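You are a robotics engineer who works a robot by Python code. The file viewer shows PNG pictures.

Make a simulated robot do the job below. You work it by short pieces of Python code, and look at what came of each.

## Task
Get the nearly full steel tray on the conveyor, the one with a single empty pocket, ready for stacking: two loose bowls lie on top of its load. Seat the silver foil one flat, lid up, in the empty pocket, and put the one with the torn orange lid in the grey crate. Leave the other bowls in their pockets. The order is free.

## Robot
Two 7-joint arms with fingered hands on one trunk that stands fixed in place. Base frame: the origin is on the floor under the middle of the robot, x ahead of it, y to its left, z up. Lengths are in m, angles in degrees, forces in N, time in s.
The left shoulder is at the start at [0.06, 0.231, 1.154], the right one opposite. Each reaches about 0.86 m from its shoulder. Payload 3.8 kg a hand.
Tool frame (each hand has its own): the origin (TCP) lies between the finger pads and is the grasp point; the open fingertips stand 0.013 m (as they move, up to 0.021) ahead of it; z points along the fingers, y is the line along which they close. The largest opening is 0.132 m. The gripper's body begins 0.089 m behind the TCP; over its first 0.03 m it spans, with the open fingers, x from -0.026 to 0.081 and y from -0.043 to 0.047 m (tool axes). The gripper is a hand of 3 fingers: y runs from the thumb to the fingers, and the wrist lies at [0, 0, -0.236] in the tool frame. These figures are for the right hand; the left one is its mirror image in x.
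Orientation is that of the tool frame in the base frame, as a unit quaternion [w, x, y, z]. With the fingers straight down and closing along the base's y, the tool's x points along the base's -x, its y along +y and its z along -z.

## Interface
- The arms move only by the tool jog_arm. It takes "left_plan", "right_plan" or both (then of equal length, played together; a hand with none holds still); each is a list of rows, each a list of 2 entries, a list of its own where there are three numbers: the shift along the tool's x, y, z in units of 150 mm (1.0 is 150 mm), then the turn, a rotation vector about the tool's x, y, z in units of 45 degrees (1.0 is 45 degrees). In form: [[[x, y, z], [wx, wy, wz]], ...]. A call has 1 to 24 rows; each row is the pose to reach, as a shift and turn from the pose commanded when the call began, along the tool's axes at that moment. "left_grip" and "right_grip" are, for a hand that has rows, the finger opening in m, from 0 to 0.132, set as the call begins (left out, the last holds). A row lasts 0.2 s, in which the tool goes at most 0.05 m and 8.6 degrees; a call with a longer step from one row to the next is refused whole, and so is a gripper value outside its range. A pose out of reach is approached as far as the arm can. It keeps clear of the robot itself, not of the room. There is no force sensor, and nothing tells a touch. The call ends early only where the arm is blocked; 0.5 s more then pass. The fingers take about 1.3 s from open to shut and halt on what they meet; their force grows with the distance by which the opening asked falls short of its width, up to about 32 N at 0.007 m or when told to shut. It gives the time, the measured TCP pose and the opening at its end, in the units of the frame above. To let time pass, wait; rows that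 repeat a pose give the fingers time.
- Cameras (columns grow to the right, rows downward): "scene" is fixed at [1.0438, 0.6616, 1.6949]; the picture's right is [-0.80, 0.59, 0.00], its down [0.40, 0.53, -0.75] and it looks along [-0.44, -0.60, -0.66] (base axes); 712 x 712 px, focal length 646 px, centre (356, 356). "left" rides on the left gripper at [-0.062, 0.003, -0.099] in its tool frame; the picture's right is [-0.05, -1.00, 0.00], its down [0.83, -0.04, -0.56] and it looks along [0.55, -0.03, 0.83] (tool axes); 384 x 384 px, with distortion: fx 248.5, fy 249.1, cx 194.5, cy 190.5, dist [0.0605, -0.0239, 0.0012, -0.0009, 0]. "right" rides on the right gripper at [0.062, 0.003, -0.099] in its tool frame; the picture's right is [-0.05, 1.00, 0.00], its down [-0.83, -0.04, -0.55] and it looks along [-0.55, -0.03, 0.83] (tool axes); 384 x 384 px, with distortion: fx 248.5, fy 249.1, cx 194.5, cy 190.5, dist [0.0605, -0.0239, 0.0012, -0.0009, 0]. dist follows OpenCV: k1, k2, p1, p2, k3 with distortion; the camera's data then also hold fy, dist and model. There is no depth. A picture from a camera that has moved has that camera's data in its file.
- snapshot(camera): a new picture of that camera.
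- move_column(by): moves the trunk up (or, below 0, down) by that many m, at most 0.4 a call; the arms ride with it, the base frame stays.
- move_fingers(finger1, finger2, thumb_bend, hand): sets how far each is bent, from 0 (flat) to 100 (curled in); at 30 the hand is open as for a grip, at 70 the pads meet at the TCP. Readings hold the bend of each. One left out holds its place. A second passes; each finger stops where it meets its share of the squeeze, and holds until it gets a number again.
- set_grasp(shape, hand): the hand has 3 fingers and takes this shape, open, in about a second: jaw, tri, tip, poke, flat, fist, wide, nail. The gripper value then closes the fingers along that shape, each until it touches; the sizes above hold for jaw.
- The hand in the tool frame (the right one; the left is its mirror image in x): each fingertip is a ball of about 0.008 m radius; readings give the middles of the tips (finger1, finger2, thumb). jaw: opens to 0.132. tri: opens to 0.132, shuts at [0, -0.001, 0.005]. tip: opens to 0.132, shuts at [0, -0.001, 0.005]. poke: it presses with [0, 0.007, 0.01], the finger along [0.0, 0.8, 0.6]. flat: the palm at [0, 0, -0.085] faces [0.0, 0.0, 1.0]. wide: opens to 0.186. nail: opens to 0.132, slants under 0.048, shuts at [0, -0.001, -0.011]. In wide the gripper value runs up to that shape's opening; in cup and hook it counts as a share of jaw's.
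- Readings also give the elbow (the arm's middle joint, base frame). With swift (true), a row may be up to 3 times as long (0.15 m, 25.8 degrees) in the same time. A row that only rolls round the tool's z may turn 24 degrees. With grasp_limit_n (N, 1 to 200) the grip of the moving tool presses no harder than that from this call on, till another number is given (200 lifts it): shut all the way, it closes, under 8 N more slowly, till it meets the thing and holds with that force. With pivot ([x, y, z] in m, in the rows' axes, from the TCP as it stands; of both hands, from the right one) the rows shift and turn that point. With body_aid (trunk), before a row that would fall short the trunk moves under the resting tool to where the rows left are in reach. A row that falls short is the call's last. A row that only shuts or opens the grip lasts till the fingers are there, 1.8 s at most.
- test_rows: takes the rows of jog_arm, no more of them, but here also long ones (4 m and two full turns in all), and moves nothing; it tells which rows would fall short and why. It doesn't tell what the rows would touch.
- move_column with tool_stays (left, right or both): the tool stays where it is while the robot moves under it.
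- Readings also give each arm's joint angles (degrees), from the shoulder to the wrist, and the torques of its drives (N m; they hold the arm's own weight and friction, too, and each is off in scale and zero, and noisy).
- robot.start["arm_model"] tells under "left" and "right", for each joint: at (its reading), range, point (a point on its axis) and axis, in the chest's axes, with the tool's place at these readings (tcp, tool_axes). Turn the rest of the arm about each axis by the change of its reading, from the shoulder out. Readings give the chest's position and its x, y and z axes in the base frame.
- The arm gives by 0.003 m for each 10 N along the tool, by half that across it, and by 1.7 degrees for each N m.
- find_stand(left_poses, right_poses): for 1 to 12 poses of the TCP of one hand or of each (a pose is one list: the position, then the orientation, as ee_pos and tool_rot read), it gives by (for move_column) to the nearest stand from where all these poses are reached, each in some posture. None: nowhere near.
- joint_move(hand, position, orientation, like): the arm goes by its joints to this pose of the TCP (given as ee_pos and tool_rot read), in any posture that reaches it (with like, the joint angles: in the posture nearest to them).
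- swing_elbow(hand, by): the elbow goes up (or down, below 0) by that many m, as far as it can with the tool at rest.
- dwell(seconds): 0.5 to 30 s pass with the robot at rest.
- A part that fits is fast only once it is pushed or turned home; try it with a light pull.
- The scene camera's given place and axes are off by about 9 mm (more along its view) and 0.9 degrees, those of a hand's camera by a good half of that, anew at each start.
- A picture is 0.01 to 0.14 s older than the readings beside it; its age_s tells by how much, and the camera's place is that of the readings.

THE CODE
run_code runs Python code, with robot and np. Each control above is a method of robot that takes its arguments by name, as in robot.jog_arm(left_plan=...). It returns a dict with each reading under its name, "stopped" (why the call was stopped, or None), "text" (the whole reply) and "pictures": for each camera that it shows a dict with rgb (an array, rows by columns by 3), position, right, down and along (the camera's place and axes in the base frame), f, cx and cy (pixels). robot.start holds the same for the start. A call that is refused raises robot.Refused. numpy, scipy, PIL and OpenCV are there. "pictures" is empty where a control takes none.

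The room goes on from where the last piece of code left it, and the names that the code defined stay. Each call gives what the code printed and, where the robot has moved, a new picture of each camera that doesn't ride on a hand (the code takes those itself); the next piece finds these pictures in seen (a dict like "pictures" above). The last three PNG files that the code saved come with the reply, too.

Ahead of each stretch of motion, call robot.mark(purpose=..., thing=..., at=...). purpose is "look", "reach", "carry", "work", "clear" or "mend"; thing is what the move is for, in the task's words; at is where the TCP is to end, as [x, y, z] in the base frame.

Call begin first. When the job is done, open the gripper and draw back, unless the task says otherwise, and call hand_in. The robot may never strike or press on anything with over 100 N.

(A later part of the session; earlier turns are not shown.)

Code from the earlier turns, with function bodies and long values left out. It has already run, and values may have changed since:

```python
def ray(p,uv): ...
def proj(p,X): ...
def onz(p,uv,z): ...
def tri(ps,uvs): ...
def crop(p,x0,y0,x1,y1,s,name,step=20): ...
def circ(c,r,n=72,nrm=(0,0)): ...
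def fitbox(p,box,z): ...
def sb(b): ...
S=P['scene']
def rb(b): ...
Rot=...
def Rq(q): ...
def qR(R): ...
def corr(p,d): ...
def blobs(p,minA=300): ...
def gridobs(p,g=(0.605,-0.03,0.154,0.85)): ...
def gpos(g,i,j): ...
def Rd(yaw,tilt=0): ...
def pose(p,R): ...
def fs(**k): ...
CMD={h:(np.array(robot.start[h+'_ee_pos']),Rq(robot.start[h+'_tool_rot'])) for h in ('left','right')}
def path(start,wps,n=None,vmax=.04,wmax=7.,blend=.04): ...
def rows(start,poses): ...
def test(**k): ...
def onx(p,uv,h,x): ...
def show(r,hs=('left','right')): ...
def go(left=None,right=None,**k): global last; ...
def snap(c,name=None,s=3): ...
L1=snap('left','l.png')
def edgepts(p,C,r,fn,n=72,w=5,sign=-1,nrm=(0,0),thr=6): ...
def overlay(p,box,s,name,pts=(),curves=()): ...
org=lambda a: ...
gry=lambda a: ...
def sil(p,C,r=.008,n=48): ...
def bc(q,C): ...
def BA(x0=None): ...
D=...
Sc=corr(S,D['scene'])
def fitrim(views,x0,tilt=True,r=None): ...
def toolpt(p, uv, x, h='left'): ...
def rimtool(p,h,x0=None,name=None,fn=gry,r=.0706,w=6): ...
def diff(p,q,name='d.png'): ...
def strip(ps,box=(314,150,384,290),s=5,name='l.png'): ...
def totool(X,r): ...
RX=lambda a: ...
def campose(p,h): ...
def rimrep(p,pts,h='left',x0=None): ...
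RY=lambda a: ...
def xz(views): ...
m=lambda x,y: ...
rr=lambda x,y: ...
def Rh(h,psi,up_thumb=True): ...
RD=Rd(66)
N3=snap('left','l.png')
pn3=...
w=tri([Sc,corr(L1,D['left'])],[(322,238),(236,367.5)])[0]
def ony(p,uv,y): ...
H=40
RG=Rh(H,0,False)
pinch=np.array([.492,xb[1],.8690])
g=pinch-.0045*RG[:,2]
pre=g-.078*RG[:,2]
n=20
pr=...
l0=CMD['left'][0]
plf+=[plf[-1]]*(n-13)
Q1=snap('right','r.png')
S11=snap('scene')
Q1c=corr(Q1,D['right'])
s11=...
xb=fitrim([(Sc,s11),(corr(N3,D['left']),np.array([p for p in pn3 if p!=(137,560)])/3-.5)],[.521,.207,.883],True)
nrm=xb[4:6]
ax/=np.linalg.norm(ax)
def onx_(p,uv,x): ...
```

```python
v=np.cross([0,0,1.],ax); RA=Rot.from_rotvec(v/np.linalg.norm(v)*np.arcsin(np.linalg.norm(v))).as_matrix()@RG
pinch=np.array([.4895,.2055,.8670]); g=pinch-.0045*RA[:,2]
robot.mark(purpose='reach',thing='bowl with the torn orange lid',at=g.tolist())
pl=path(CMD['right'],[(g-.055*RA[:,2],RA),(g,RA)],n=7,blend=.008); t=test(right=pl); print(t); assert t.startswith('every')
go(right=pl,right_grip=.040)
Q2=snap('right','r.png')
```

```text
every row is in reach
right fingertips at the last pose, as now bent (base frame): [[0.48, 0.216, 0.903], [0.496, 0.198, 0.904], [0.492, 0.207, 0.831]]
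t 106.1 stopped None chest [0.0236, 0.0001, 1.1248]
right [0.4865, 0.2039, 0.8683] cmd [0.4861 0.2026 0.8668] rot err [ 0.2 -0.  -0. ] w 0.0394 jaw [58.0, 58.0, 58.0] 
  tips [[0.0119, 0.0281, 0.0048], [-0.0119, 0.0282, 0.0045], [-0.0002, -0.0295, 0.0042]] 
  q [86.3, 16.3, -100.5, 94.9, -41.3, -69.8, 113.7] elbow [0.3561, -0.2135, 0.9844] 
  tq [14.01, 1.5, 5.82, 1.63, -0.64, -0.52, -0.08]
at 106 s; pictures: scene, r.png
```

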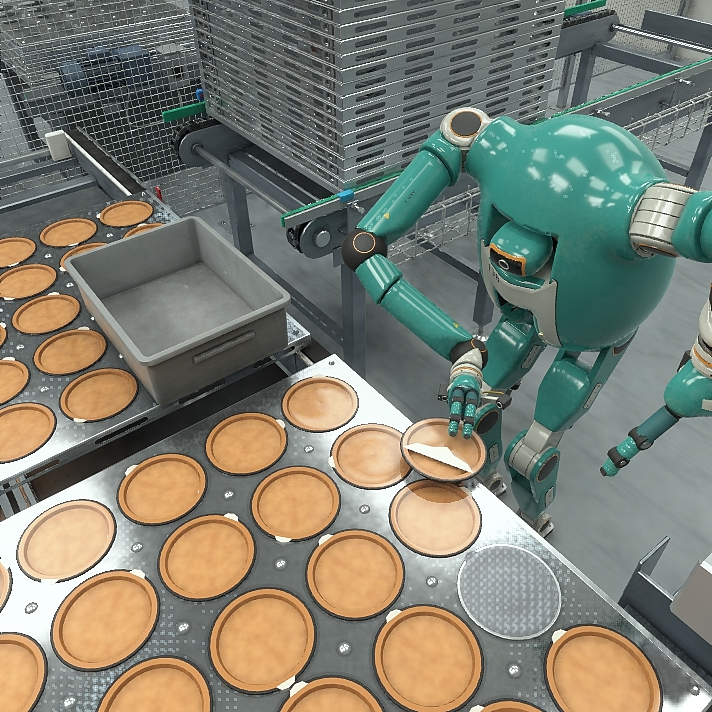

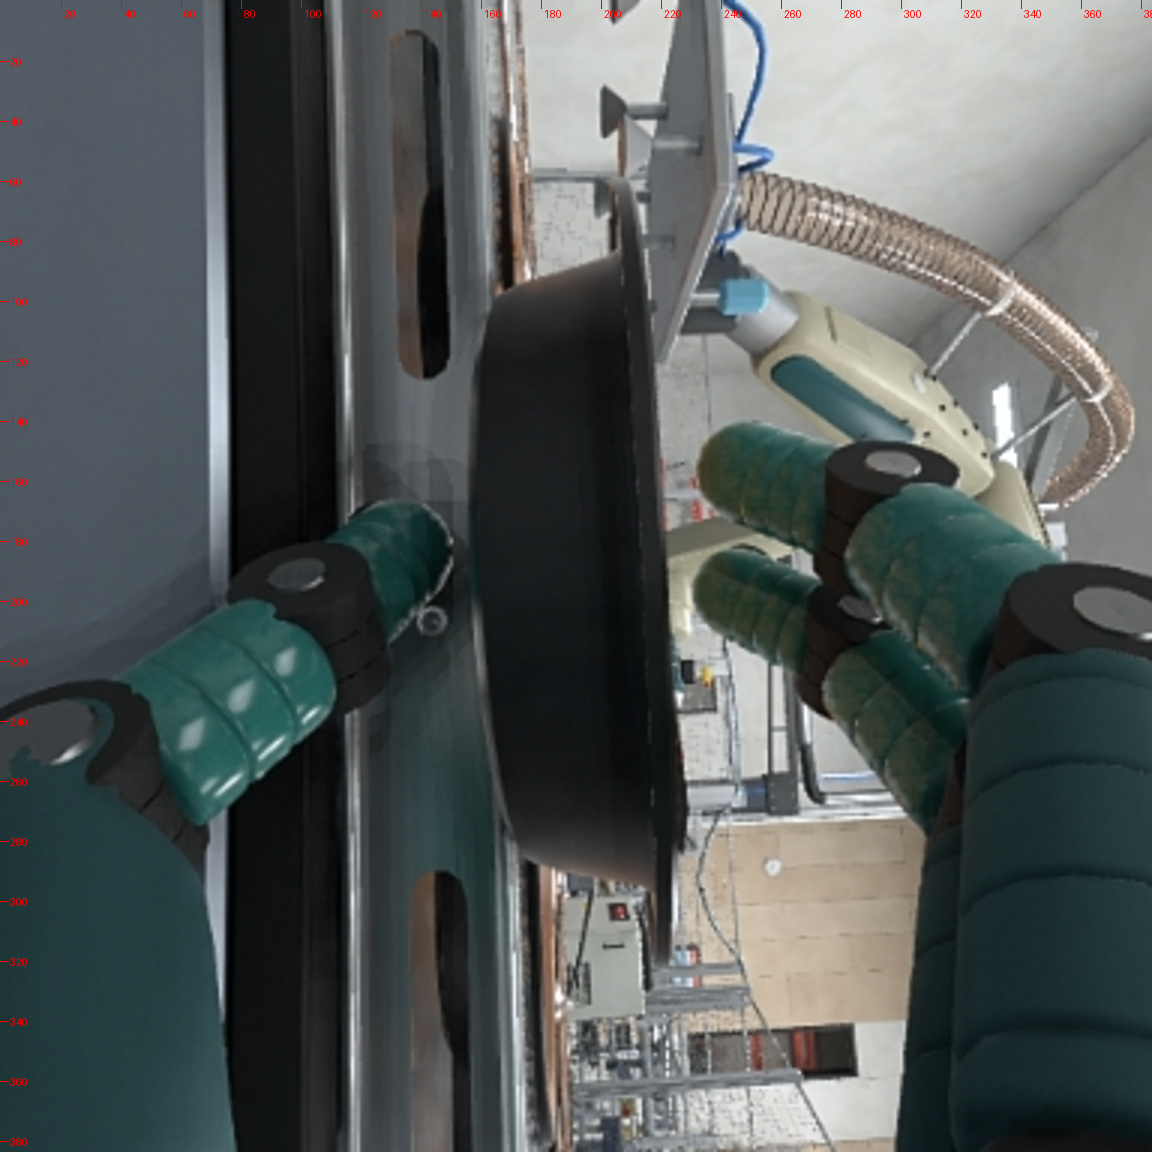

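```python
go(right=[CMD['right']],right_grip=0.0,grasp_limit_n=20)
r=robot.dwell(seconds=1.0); show(r,['right'])
Q3=snap('right','r.png')
```

```text
t 107.6 stopped None chest [0.0237, 0.0001, 1.1248]
right [0.4865, 0.2036, 0.868] cmd [0.4861 0.2026 0.8668] rot err [ 0.2 -0.  -0. ] w 0.0209 jaw [63.0, 63.0, 64.0] 
  tips [[0.0114, 0.0194, 0.005], [-0.0122, 0.0204, 0.0047], [0.0002, -0.0181, 0.0035]] 
  q [86.3, 16.4, -100.5, 94.9, -41.3, -69.8, 113.7] elbow [0.3561, -0.2135, 0.9844] 
  tq [13.83, 1.78, 6.41, 1.25, -0.97, -0.68, -0.02]
t 108.6 stopped None chest [0.0237, 0.0001, 1.1248]
right [0.4865, 0.2037, 0.8681] cmd [0.4861 0.2026 0.8668] rot err [ 0.2 -0.  -0. ] w 0.0208 jaw [63.0, 63.0, 64.0] 
  tips [[0.0114, 0.0194, 0.005], [-0.0122, 0.0204, 0.0047], [0.0002, -0.0181, 0.0035]] 
  q [86.3, 16.4, -100.5, 95.0, -41.3, -69.8, 113.7] elbow [0.3561, -0.2135, 0.9844] 
  tq [14.37, 1.41, 6.26, 1.37, -1.0, -0.66, -0.03]
at 109 s; pictures: scene, r.png
```

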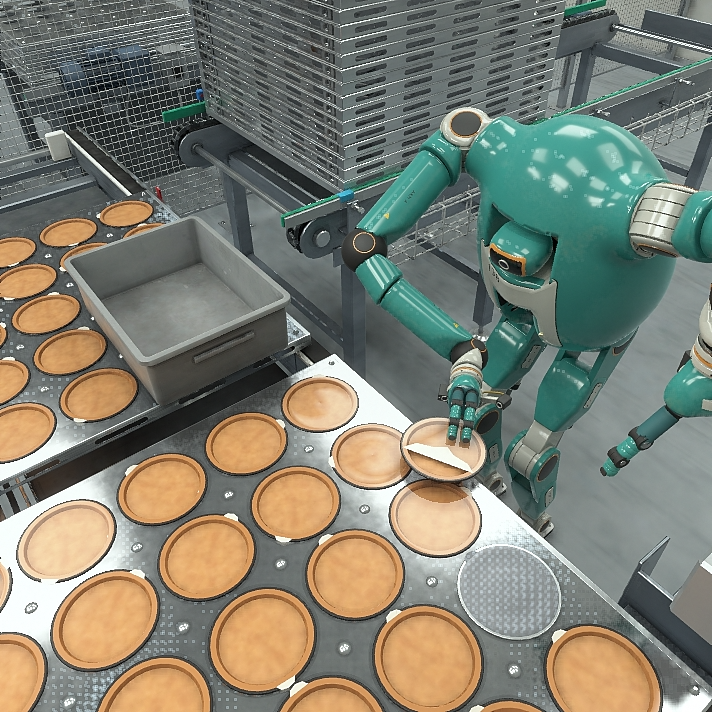

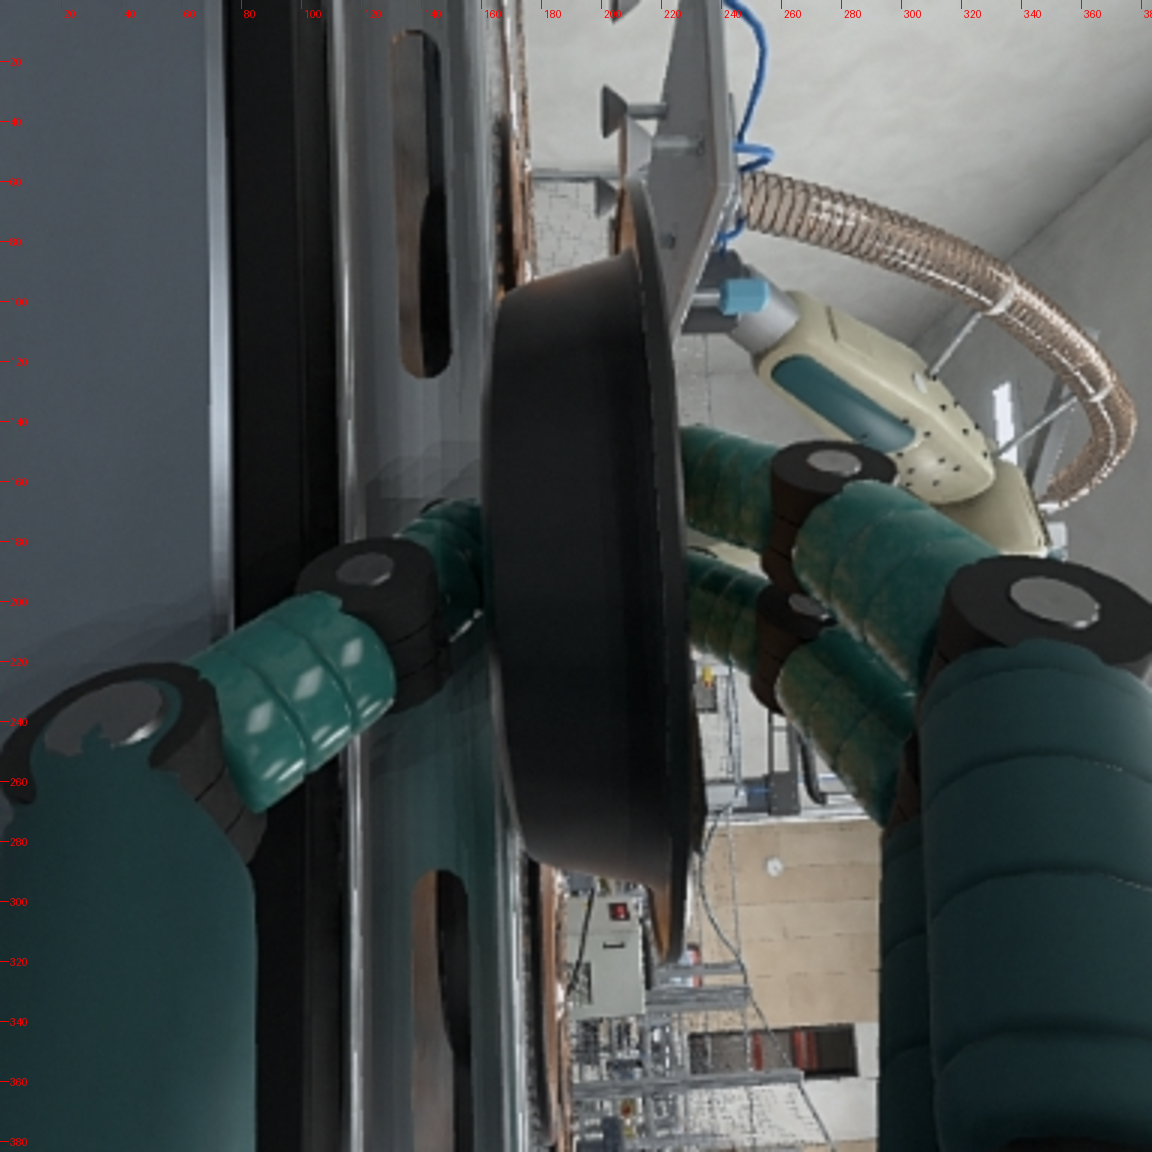

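```python
crate=np.array([.72,-.42,.922])
robot.mark(purpose='carry',thing='bowl with the torn orange lid',at=crate.tolist())
go(right=[(g+[0,0,z],RA) for z in (.004,.011,.017)])
Q4=snap('right')
r=robot.dwell(seconds=1.0); show(r,['right'])
Q5=snap('right','r.png'); diff(Q3,Q4,'d.png'); diff(Q4,Q5,'d2.png')
```

```text
t 109.5 stopped None chest [0.0234, 0.0002, 1.1253]
right [0.4868, 0.2025, 0.8847] cmd [0.4861 0.2026 0.8838] rot err [ 0.1 -0.1  0.2] w 0.0209 jaw [63.0, 63.0, 64.0] 
  tips [[0.0114, 0.0194, 0.005], [-0.0122, 0.0204, 0.0047], [0.0002, -0.0181, 0.0035]] 
  q [88.0, 17.4, -99.7, 97.5, -39.0, -70.3, 112.4] elbow [0.3606, -0.2142, 0.995] 
  tq [14.64, 2.41, 6.77, 1.74, -1.22, -0.7, -0.06]
t 110.5 stopped None chest [0.0235, 0.0001, 1.1252]
right [0.4866, 0.2026, 0.8845] cmd [0.4861 0.2026 0.8838] rot err [0.  0.  0.1] w 0.0209 jaw [63.0, 63.0, 64.0] 
  tips [[0.0114, 0.0194, 0.005], [-0.0122, 0.0204, 0.0047], [0.0002, -0.0181, 0.0035]] 
  q [88.0, 17.4, -99.7, 97.5, -39.1, -70.3, 112.4] elbow [0.3606, -0.2142, 0.995] 
  tq [15.02, 1.57, 6.56, 1.4, -1.23, -0.82, -0.04]
at 111 s; pictures: scene, r.png, d.png, d2.png
```

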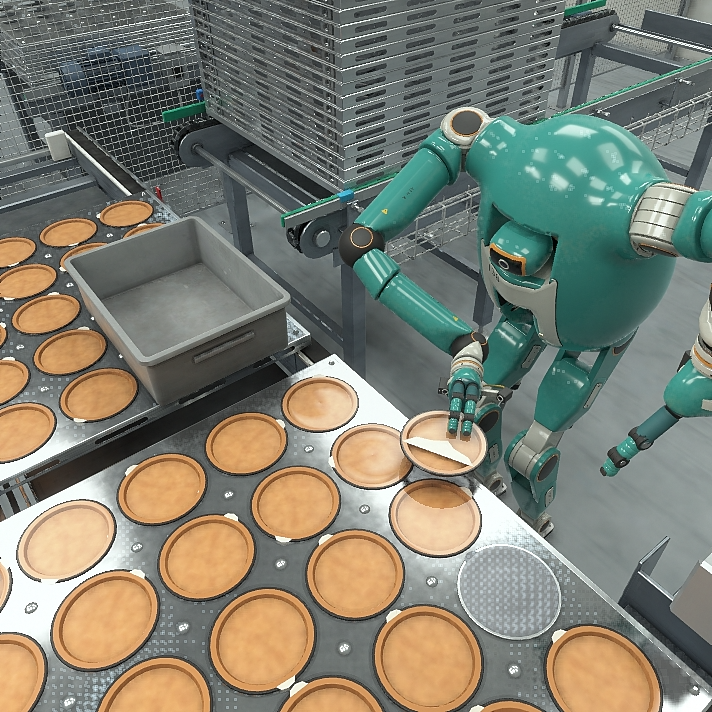

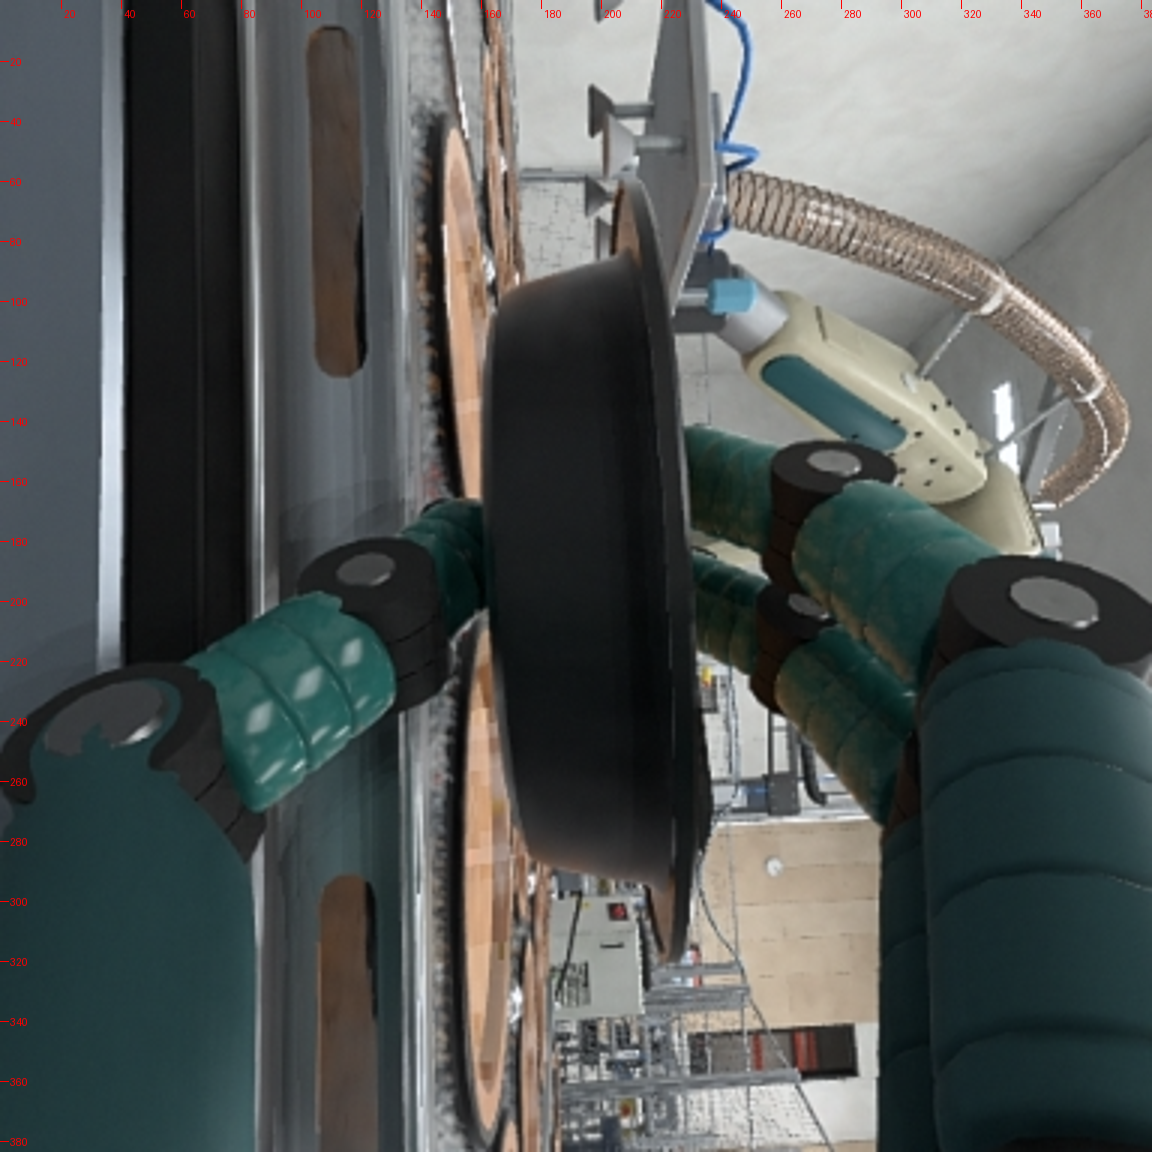

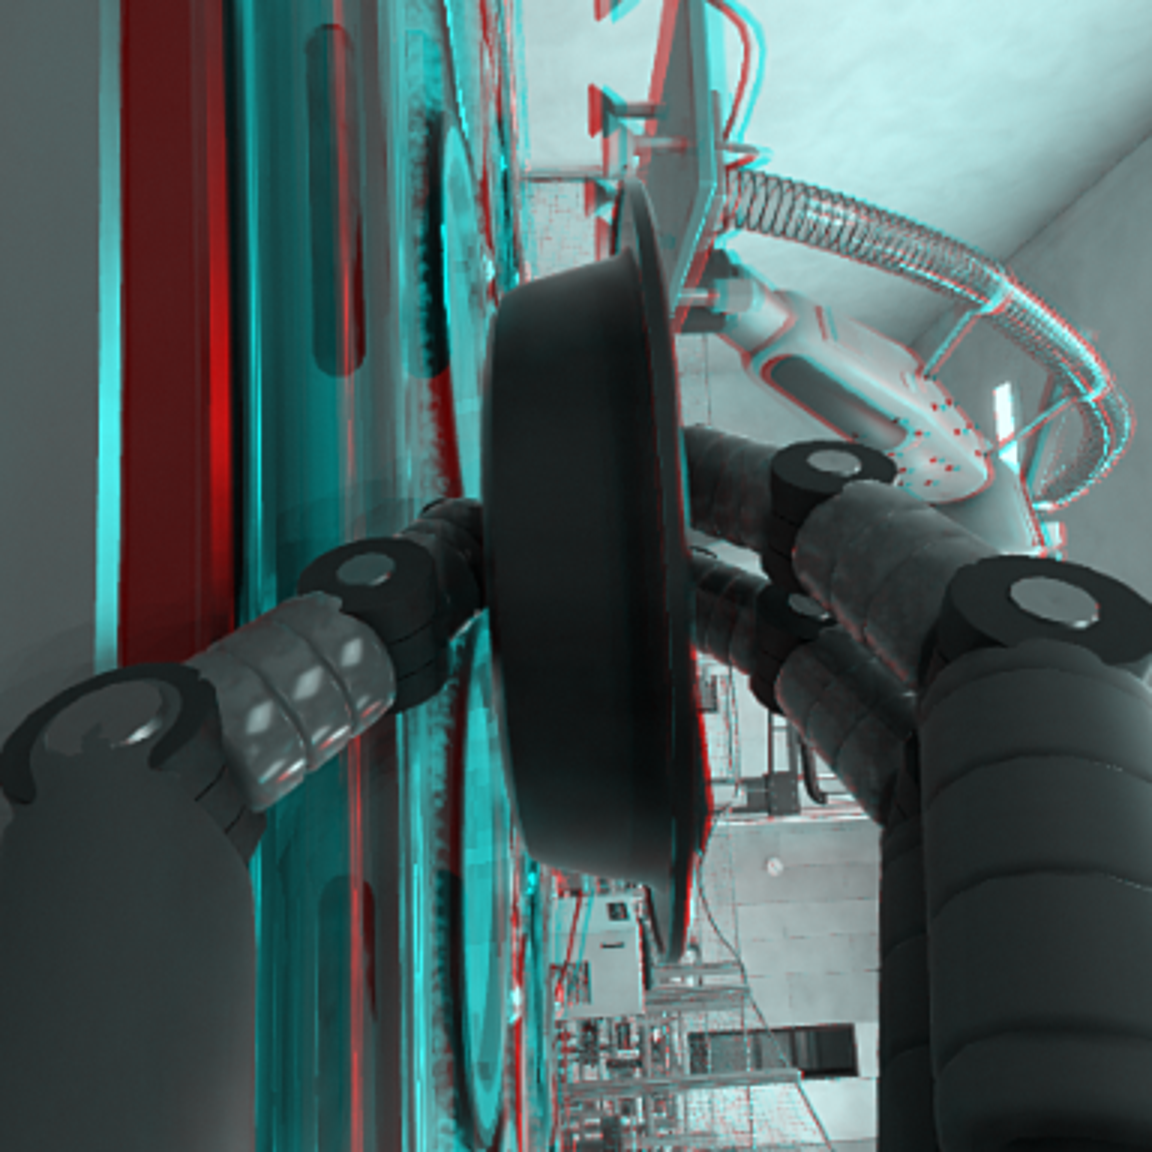

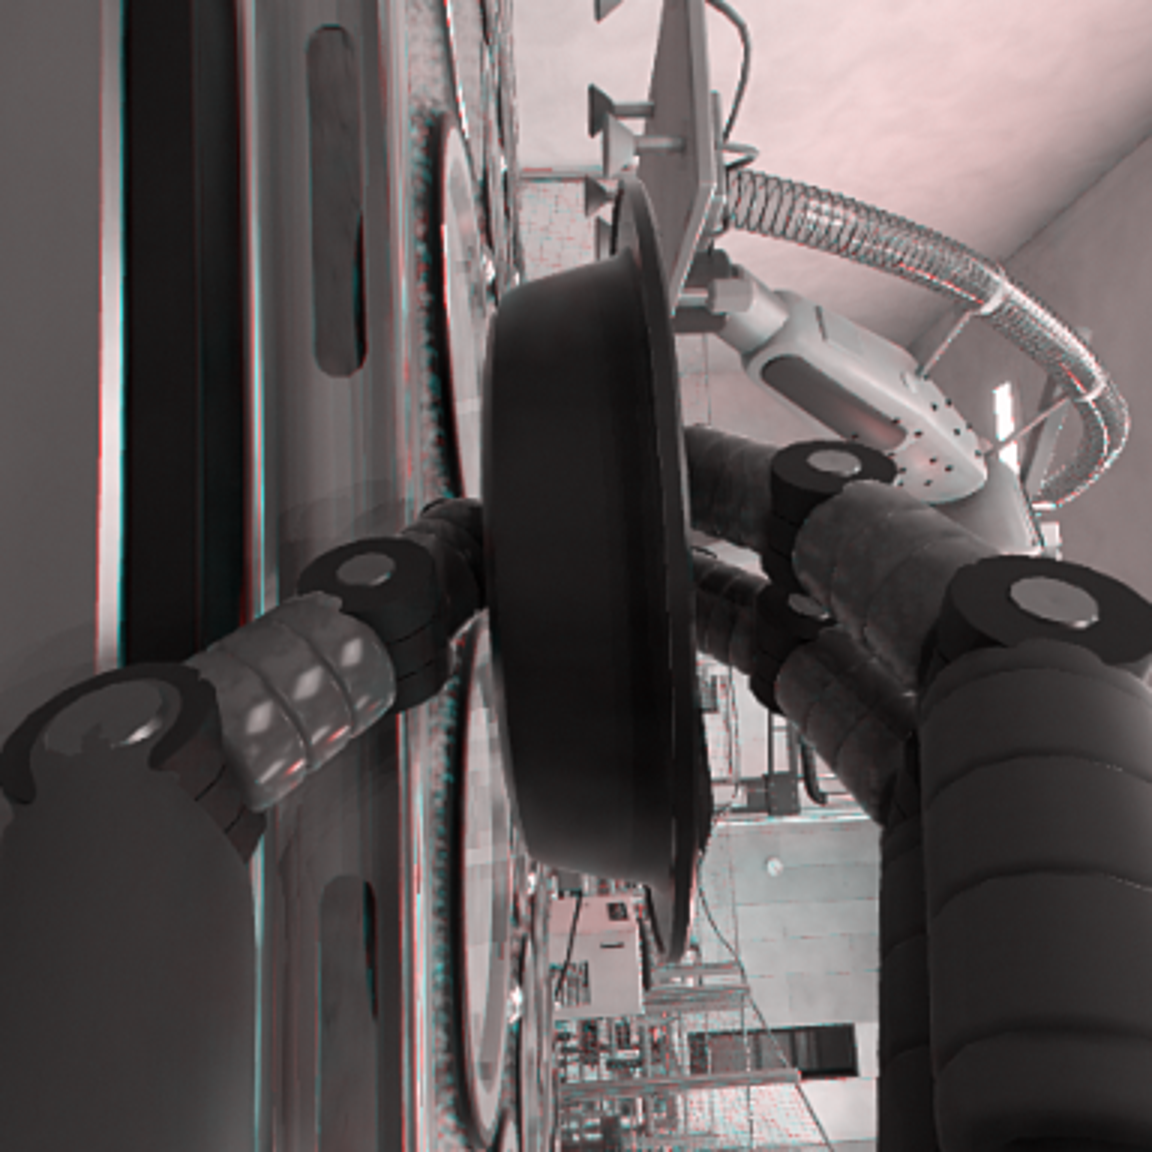

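```python
import inspect
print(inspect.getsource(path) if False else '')
print(CMD['right'][0], g)
print(np.round(RA,3))
print(np.round(Rh(40,0,False),3))
print(crate)
p=snap('scene','s.png')
q=snap('right','r.png')
```

```text
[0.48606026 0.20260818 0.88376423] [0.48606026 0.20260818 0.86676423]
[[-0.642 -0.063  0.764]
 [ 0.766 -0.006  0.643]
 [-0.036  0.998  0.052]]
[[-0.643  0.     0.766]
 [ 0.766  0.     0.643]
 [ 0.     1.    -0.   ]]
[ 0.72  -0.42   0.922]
at 111 s; pictures: r.png
```

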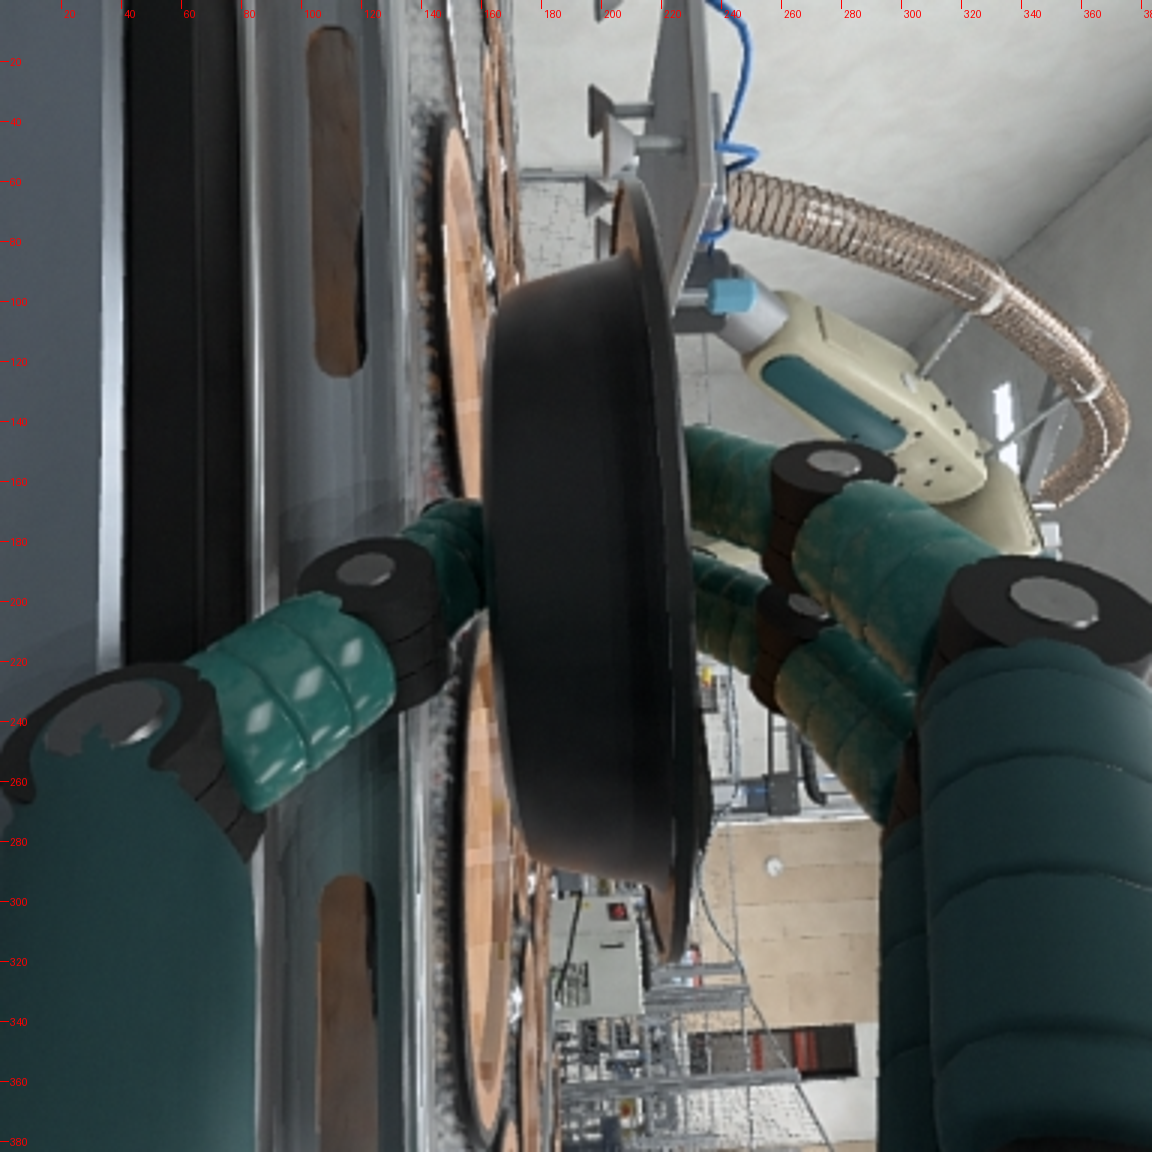

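```python
from PIL import Image
Image.fromarray(p['rgb']).resize((1424,1424),Image.LANCZOS).save('s2.png')
P0=CMD['right'][0]
wps=[(P0+[0.004,0,0.035],RA),(P0+[0.025,-0.01,0.075],Rh(38,0,False)),(np.array([0.64,0.02,1.01]),Rh(20,6,False)),(np.array([0.72,-0.15,1.10]),Rh(-10,12,False)),(np.array([0.72,-0.38,1.10]),Rh(-45,18,False))]
pl=path(CMD['right'],wps,vmax=.04,wmax=7)
print(len(pl))
print(test(right=pl))
for a,b in pl: print(np.round(a,3))
```

```text
21
every row is in reach
right fingertips at the last pose, as now bent (base frame): [[0.736, -0.378, 1.116], [0.719, -0.395, 1.116], [0.719, -0.378, 1.081]]
[0.487 0.202 0.893]
[0.494 0.2   0.918]
[0.509 0.19  0.949]
[0.53  0.167 0.966]
[0.553 0.136 0.976]
[0.576 0.105 0.985]
[0.599 0.075 0.994]
[0.622 0.044 1.003]
[0.642 0.013 1.015]
[ 0.658 -0.019  1.031]
[ 0.674 -0.051  1.048]
[ 0.689 -0.083  1.065]
[ 0.704 -0.116  1.082]
[ 0.716 -0.149  1.095]
[ 0.72  -0.187  1.1  ]
[ 0.72  -0.226  1.1  ]
[ 0.72  -0.265  1.1  ]
[ 0.72  -0.305  1.1  ]
[ 0.72  -0.344  1.1  ]
[ 0.72  -0.371  1.1  ]
[ 0.72 -0.38  1.1 ]
at 111 s; pictures: scene, s2.png
```

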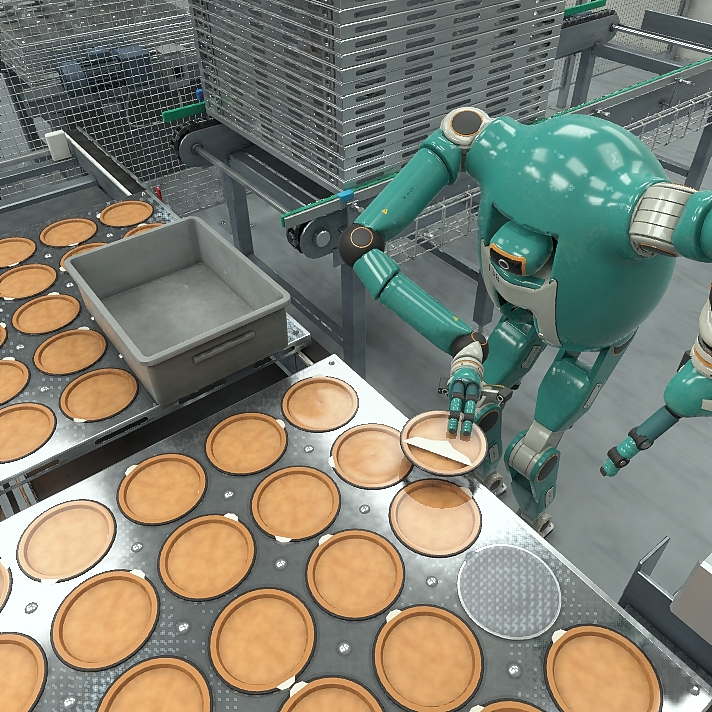

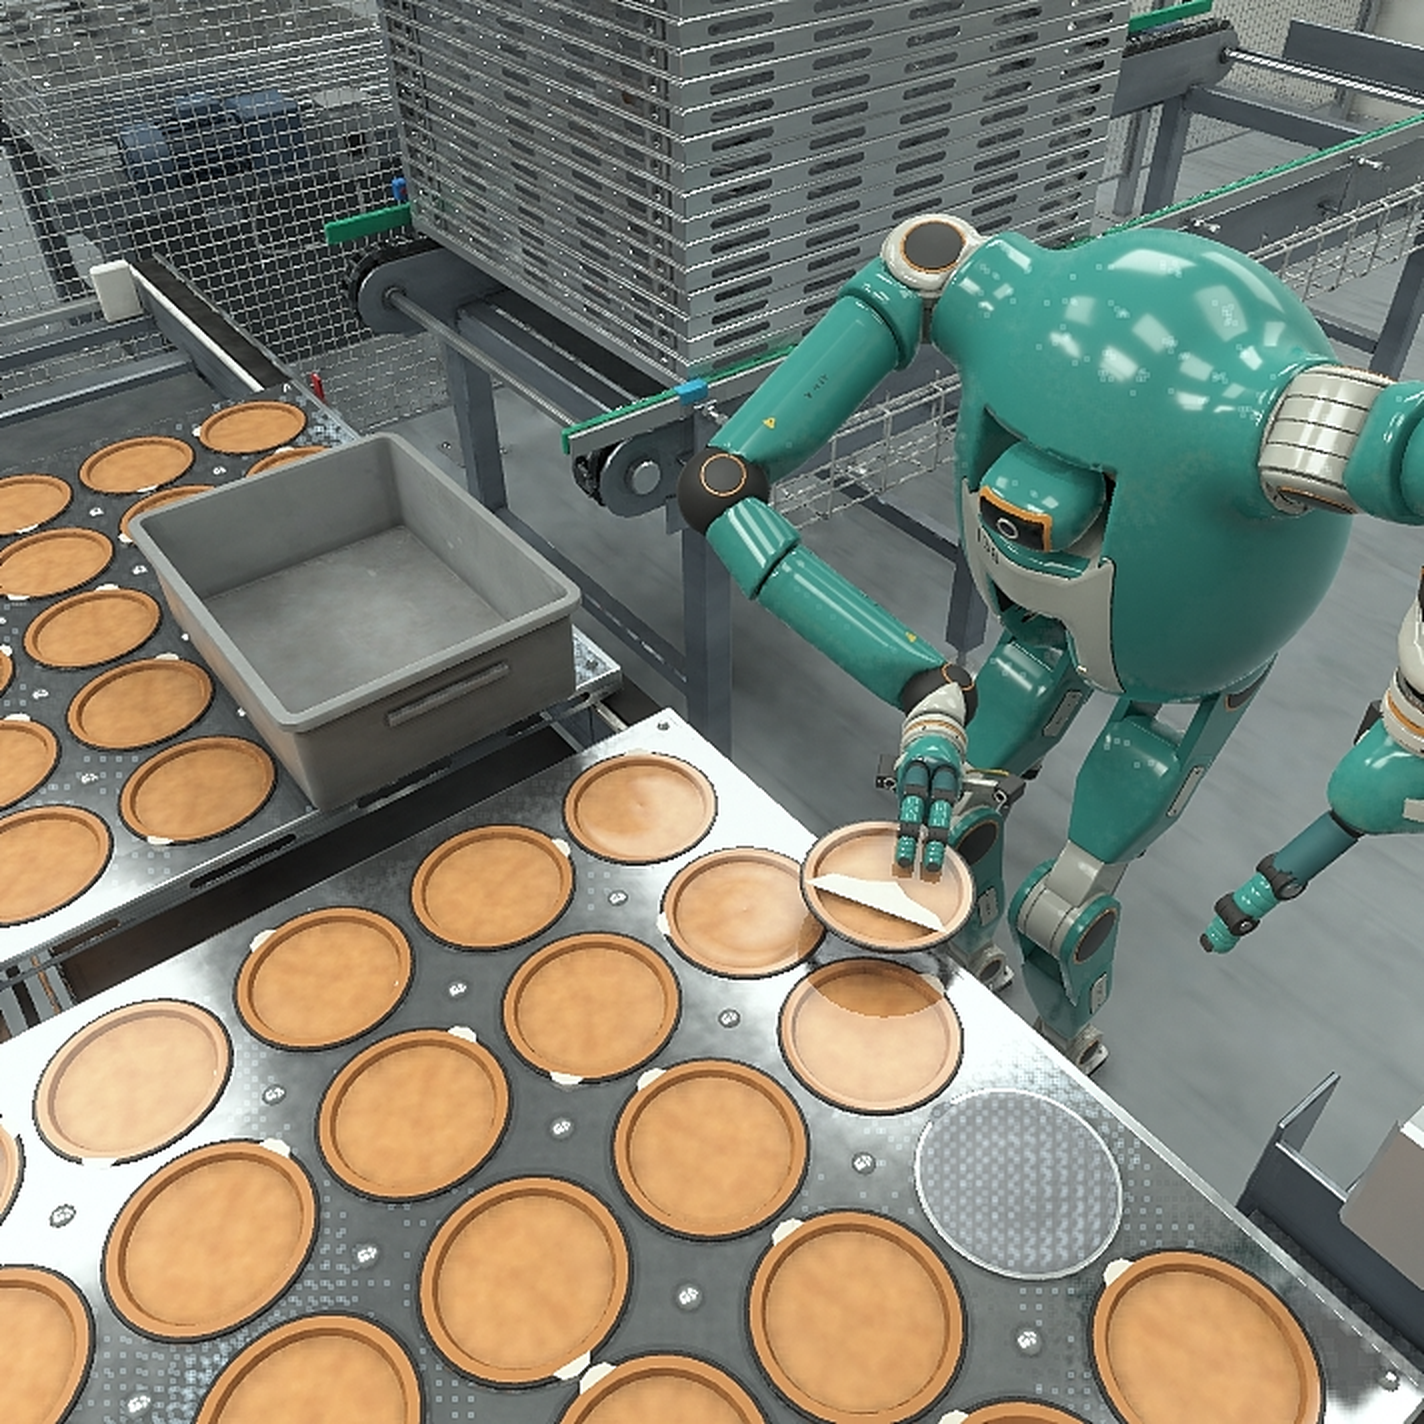

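```python
P0=CMD['right'][0]
wps=[(P0+[0.004,0,0.035],RA),(P0+[0.025,-0.01,0.075],Rh(38,0,False)),(np.array([0.64,0.02,1.01]),Rh(20,6,False)),(np.array([0.715,-0.15,1.09]),Rh(-10,12,False)),(np.array([0.72,-0.31,1.085]),Rh(-36,17,False)),(np.array([0.72,-0.39,1.02]),Rh(-47,24,False))]
pl=path(CMD['right'],wps,vmax=.04,wmax=7)
t=test(right=pl); print(len(pl),t)
if t.startswith('every') and len(pl)<=24:
    robot.mark(purpose='carry',thing='bowl with the torn orange lid',at=[0.72,-0.42,0.922])
    r=go(right=pl)
    show(r,['right'])
    Q6=snap('right','r.png')
    p=snap('scene','s.png')
    crop(p,40,130,400,430,4,'c.png',20)
```

```text
22 every row is in reach
right fingertips at the last pose, as now bent (base frame): [[0.737, -0.39, 1.035], [0.72, -0.406, 1.034], [0.717, -0.386, 1.001]]
t 115.4 stopped None chest [0.0241, -0.0005, 1.1247]
right [0.7206, -0.3883, 1.0186] cmd [ 0.72 -0.39  1.02] rot err [-0.1  0.   0.2] w 0.0208 jaw [63.0, 63.0, 64.0] 
  tips [[0.0114, 0.0194, 0.005], [-0.0122, 0.0204, 0.0047], [0.0002, -0.0181, 0.0035]] 
  q [102.1, 61.4, -80.8, 83.3, 29.5, -87.6, 98.1] elbow [0.3421, -0.4108, 1.1524] 
  tq [18.55, 6.28, 6.72, -2.17, -1.5, -0.25, -0.07]
t 115.4 stopped None chest [0.0241, -0.0005, 1.1247]
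right [0.7206, -0.3883, 1.0186] cmd [ 0.72 -0.39  1.02] rot err [-0.1  0.   0.2] w 0.0208 jaw [63.0, 63.0, 64.0] 
  tips [[0.0114, 0.0194, 0.005], [-0.0122, 0.0204, 0.0047], [0.0002, -0.0181, 0.0035]] 
  q [102.1, 61.4, -80.8, 83.3, 29.5, -87.6, 98.1] elbow [0.3421, -0.4108, 1.1524] 
  tq [18.55, 6.28, 6.72, -2.17, -1.5, -0.25, -0.07]
at 115 s; pictures: scene, r.png, c.png
```

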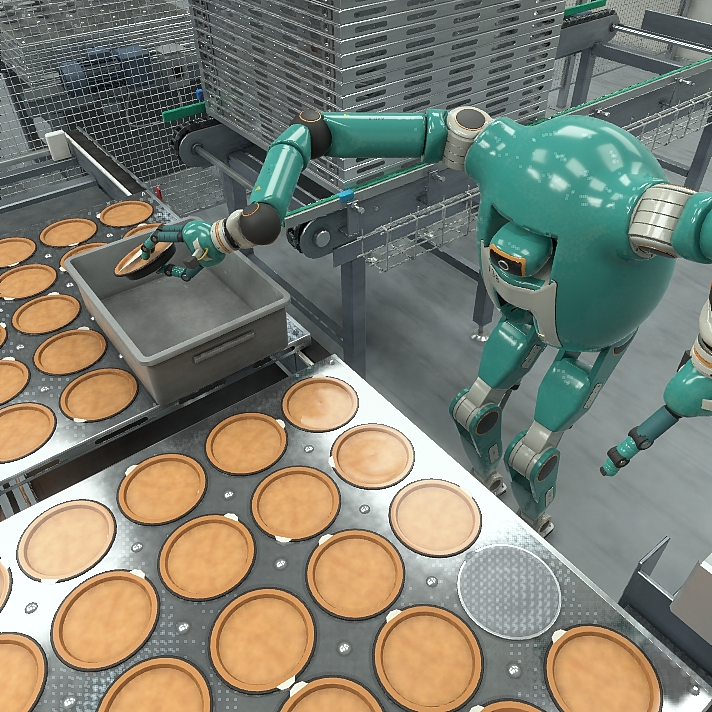

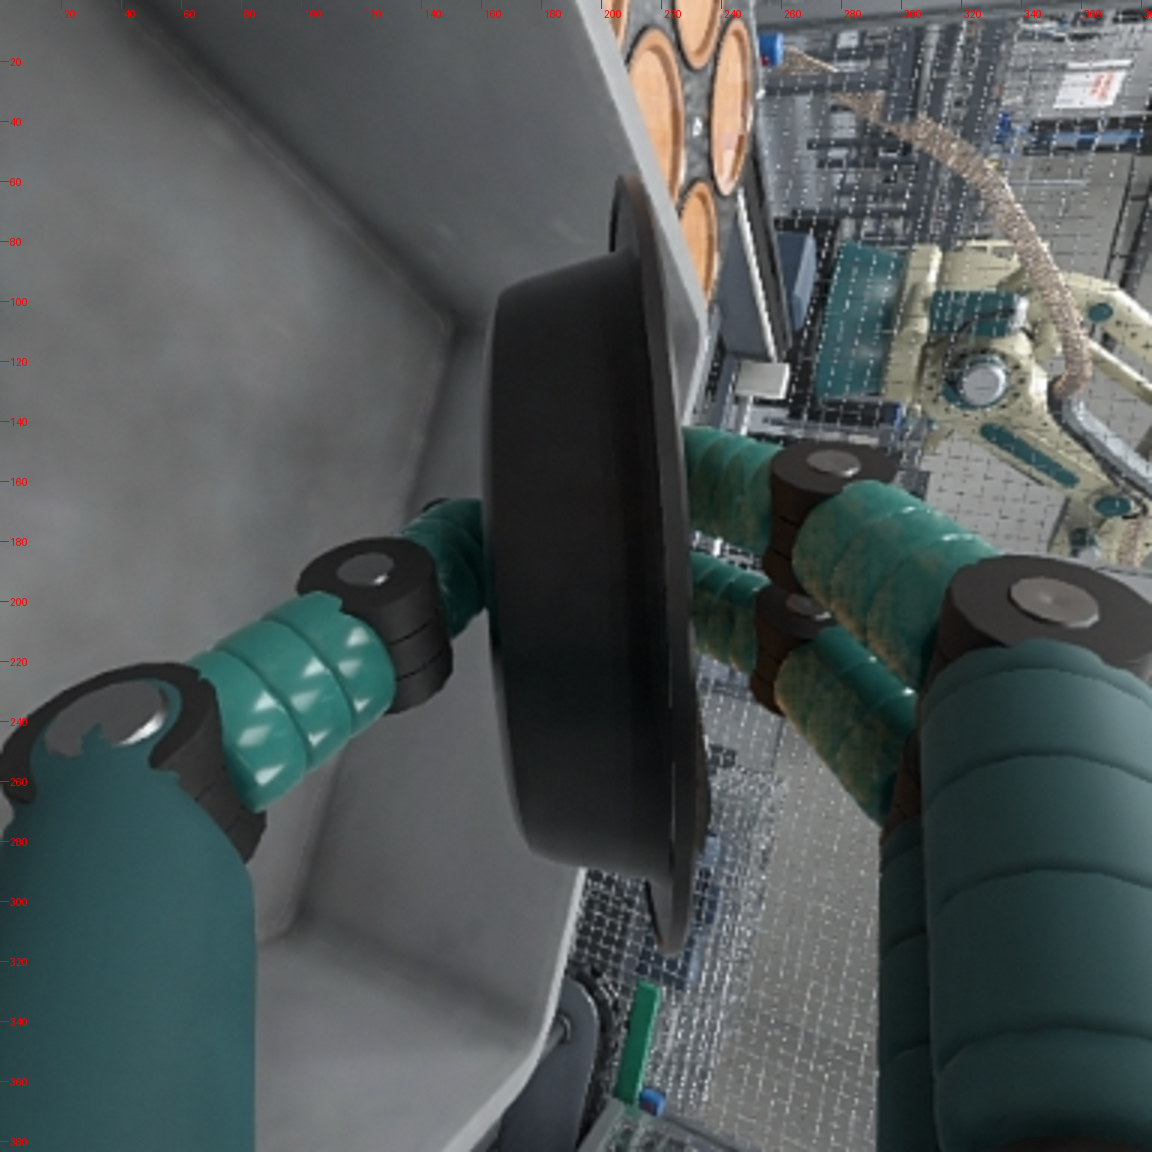

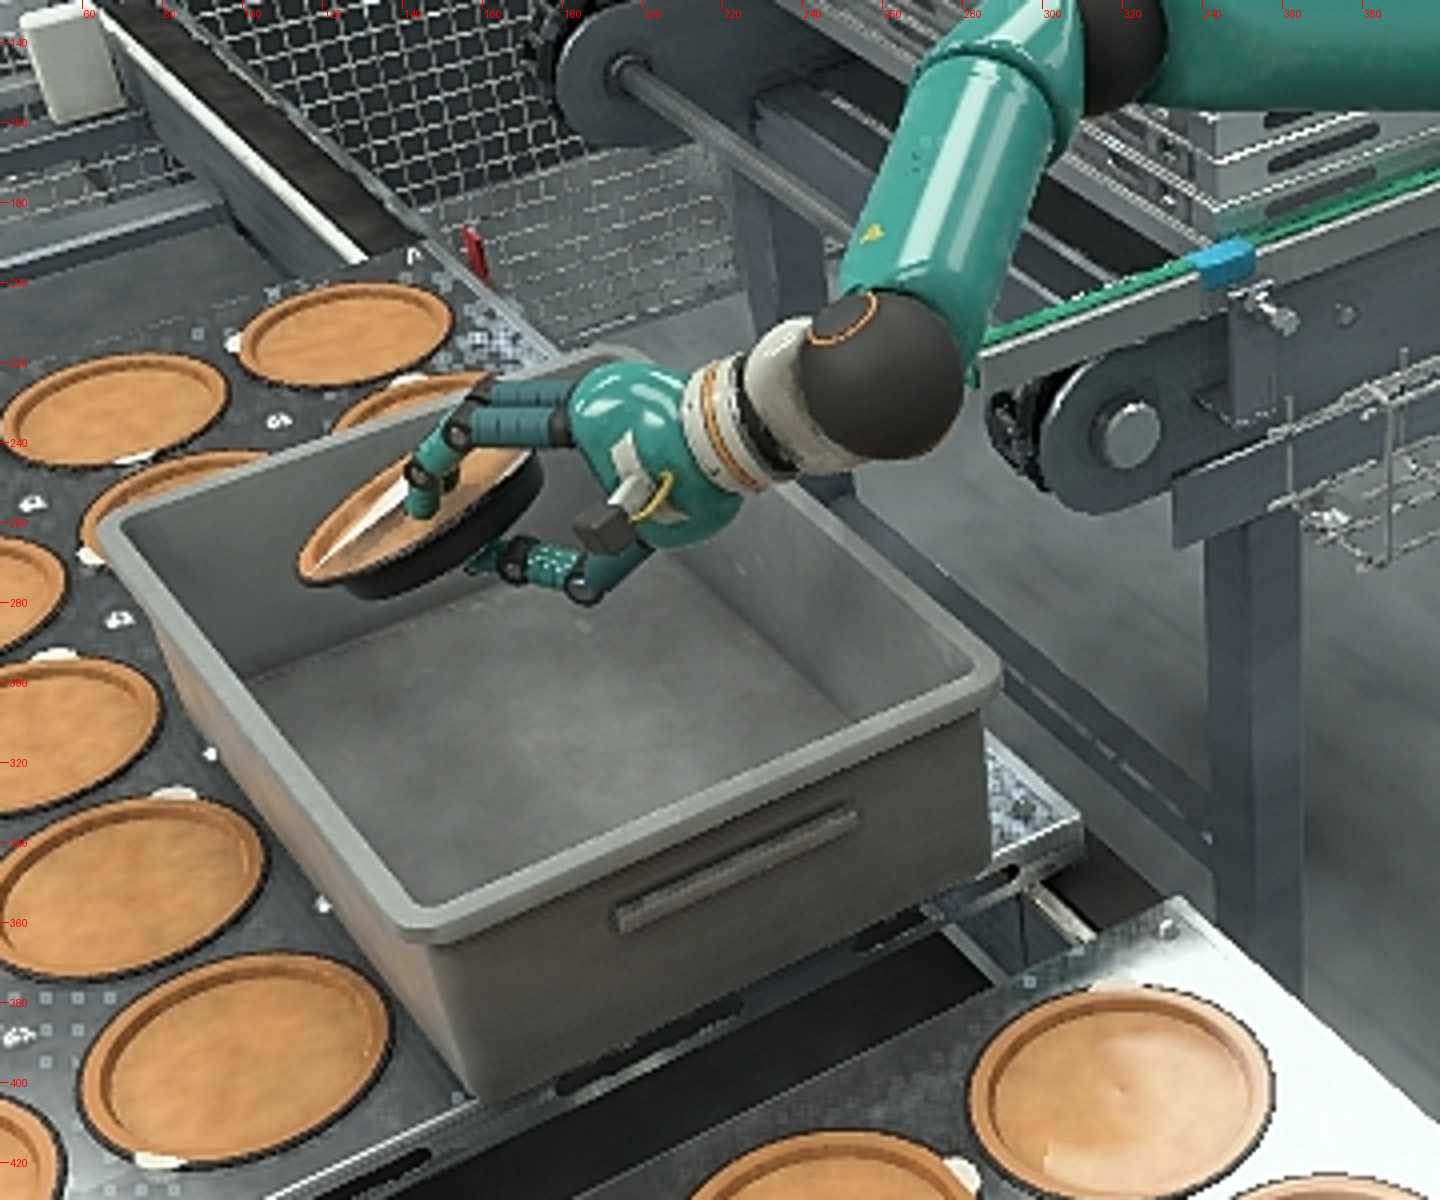

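```python
import inspect
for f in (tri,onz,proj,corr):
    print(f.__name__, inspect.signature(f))
Qc=corr(Q6,D['right'])
crop(S,170,200,240,290,12,'c1.png',10)
crop(Q6,70,280,130,340,12,'c2.png',10)
for z in (0.855,0.862,0.87):
    print(z,np.round(onz(Qc,98,310,z),4),np.round(onz(Sc,202,263,z),4),np.round(onz(Qc,150,108,z),4))
print('rim',np.round(onz(Qc,232,108,0.981),3),np.round(onz(Qc,178,350,0.981),3))
```

```text
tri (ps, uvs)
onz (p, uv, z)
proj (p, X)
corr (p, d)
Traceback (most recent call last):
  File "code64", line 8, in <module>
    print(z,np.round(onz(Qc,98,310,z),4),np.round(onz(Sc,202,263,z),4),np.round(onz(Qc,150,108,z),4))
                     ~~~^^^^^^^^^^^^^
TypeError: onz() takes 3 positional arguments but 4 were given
at 115 s; pictures: c1.png, c2.png
```

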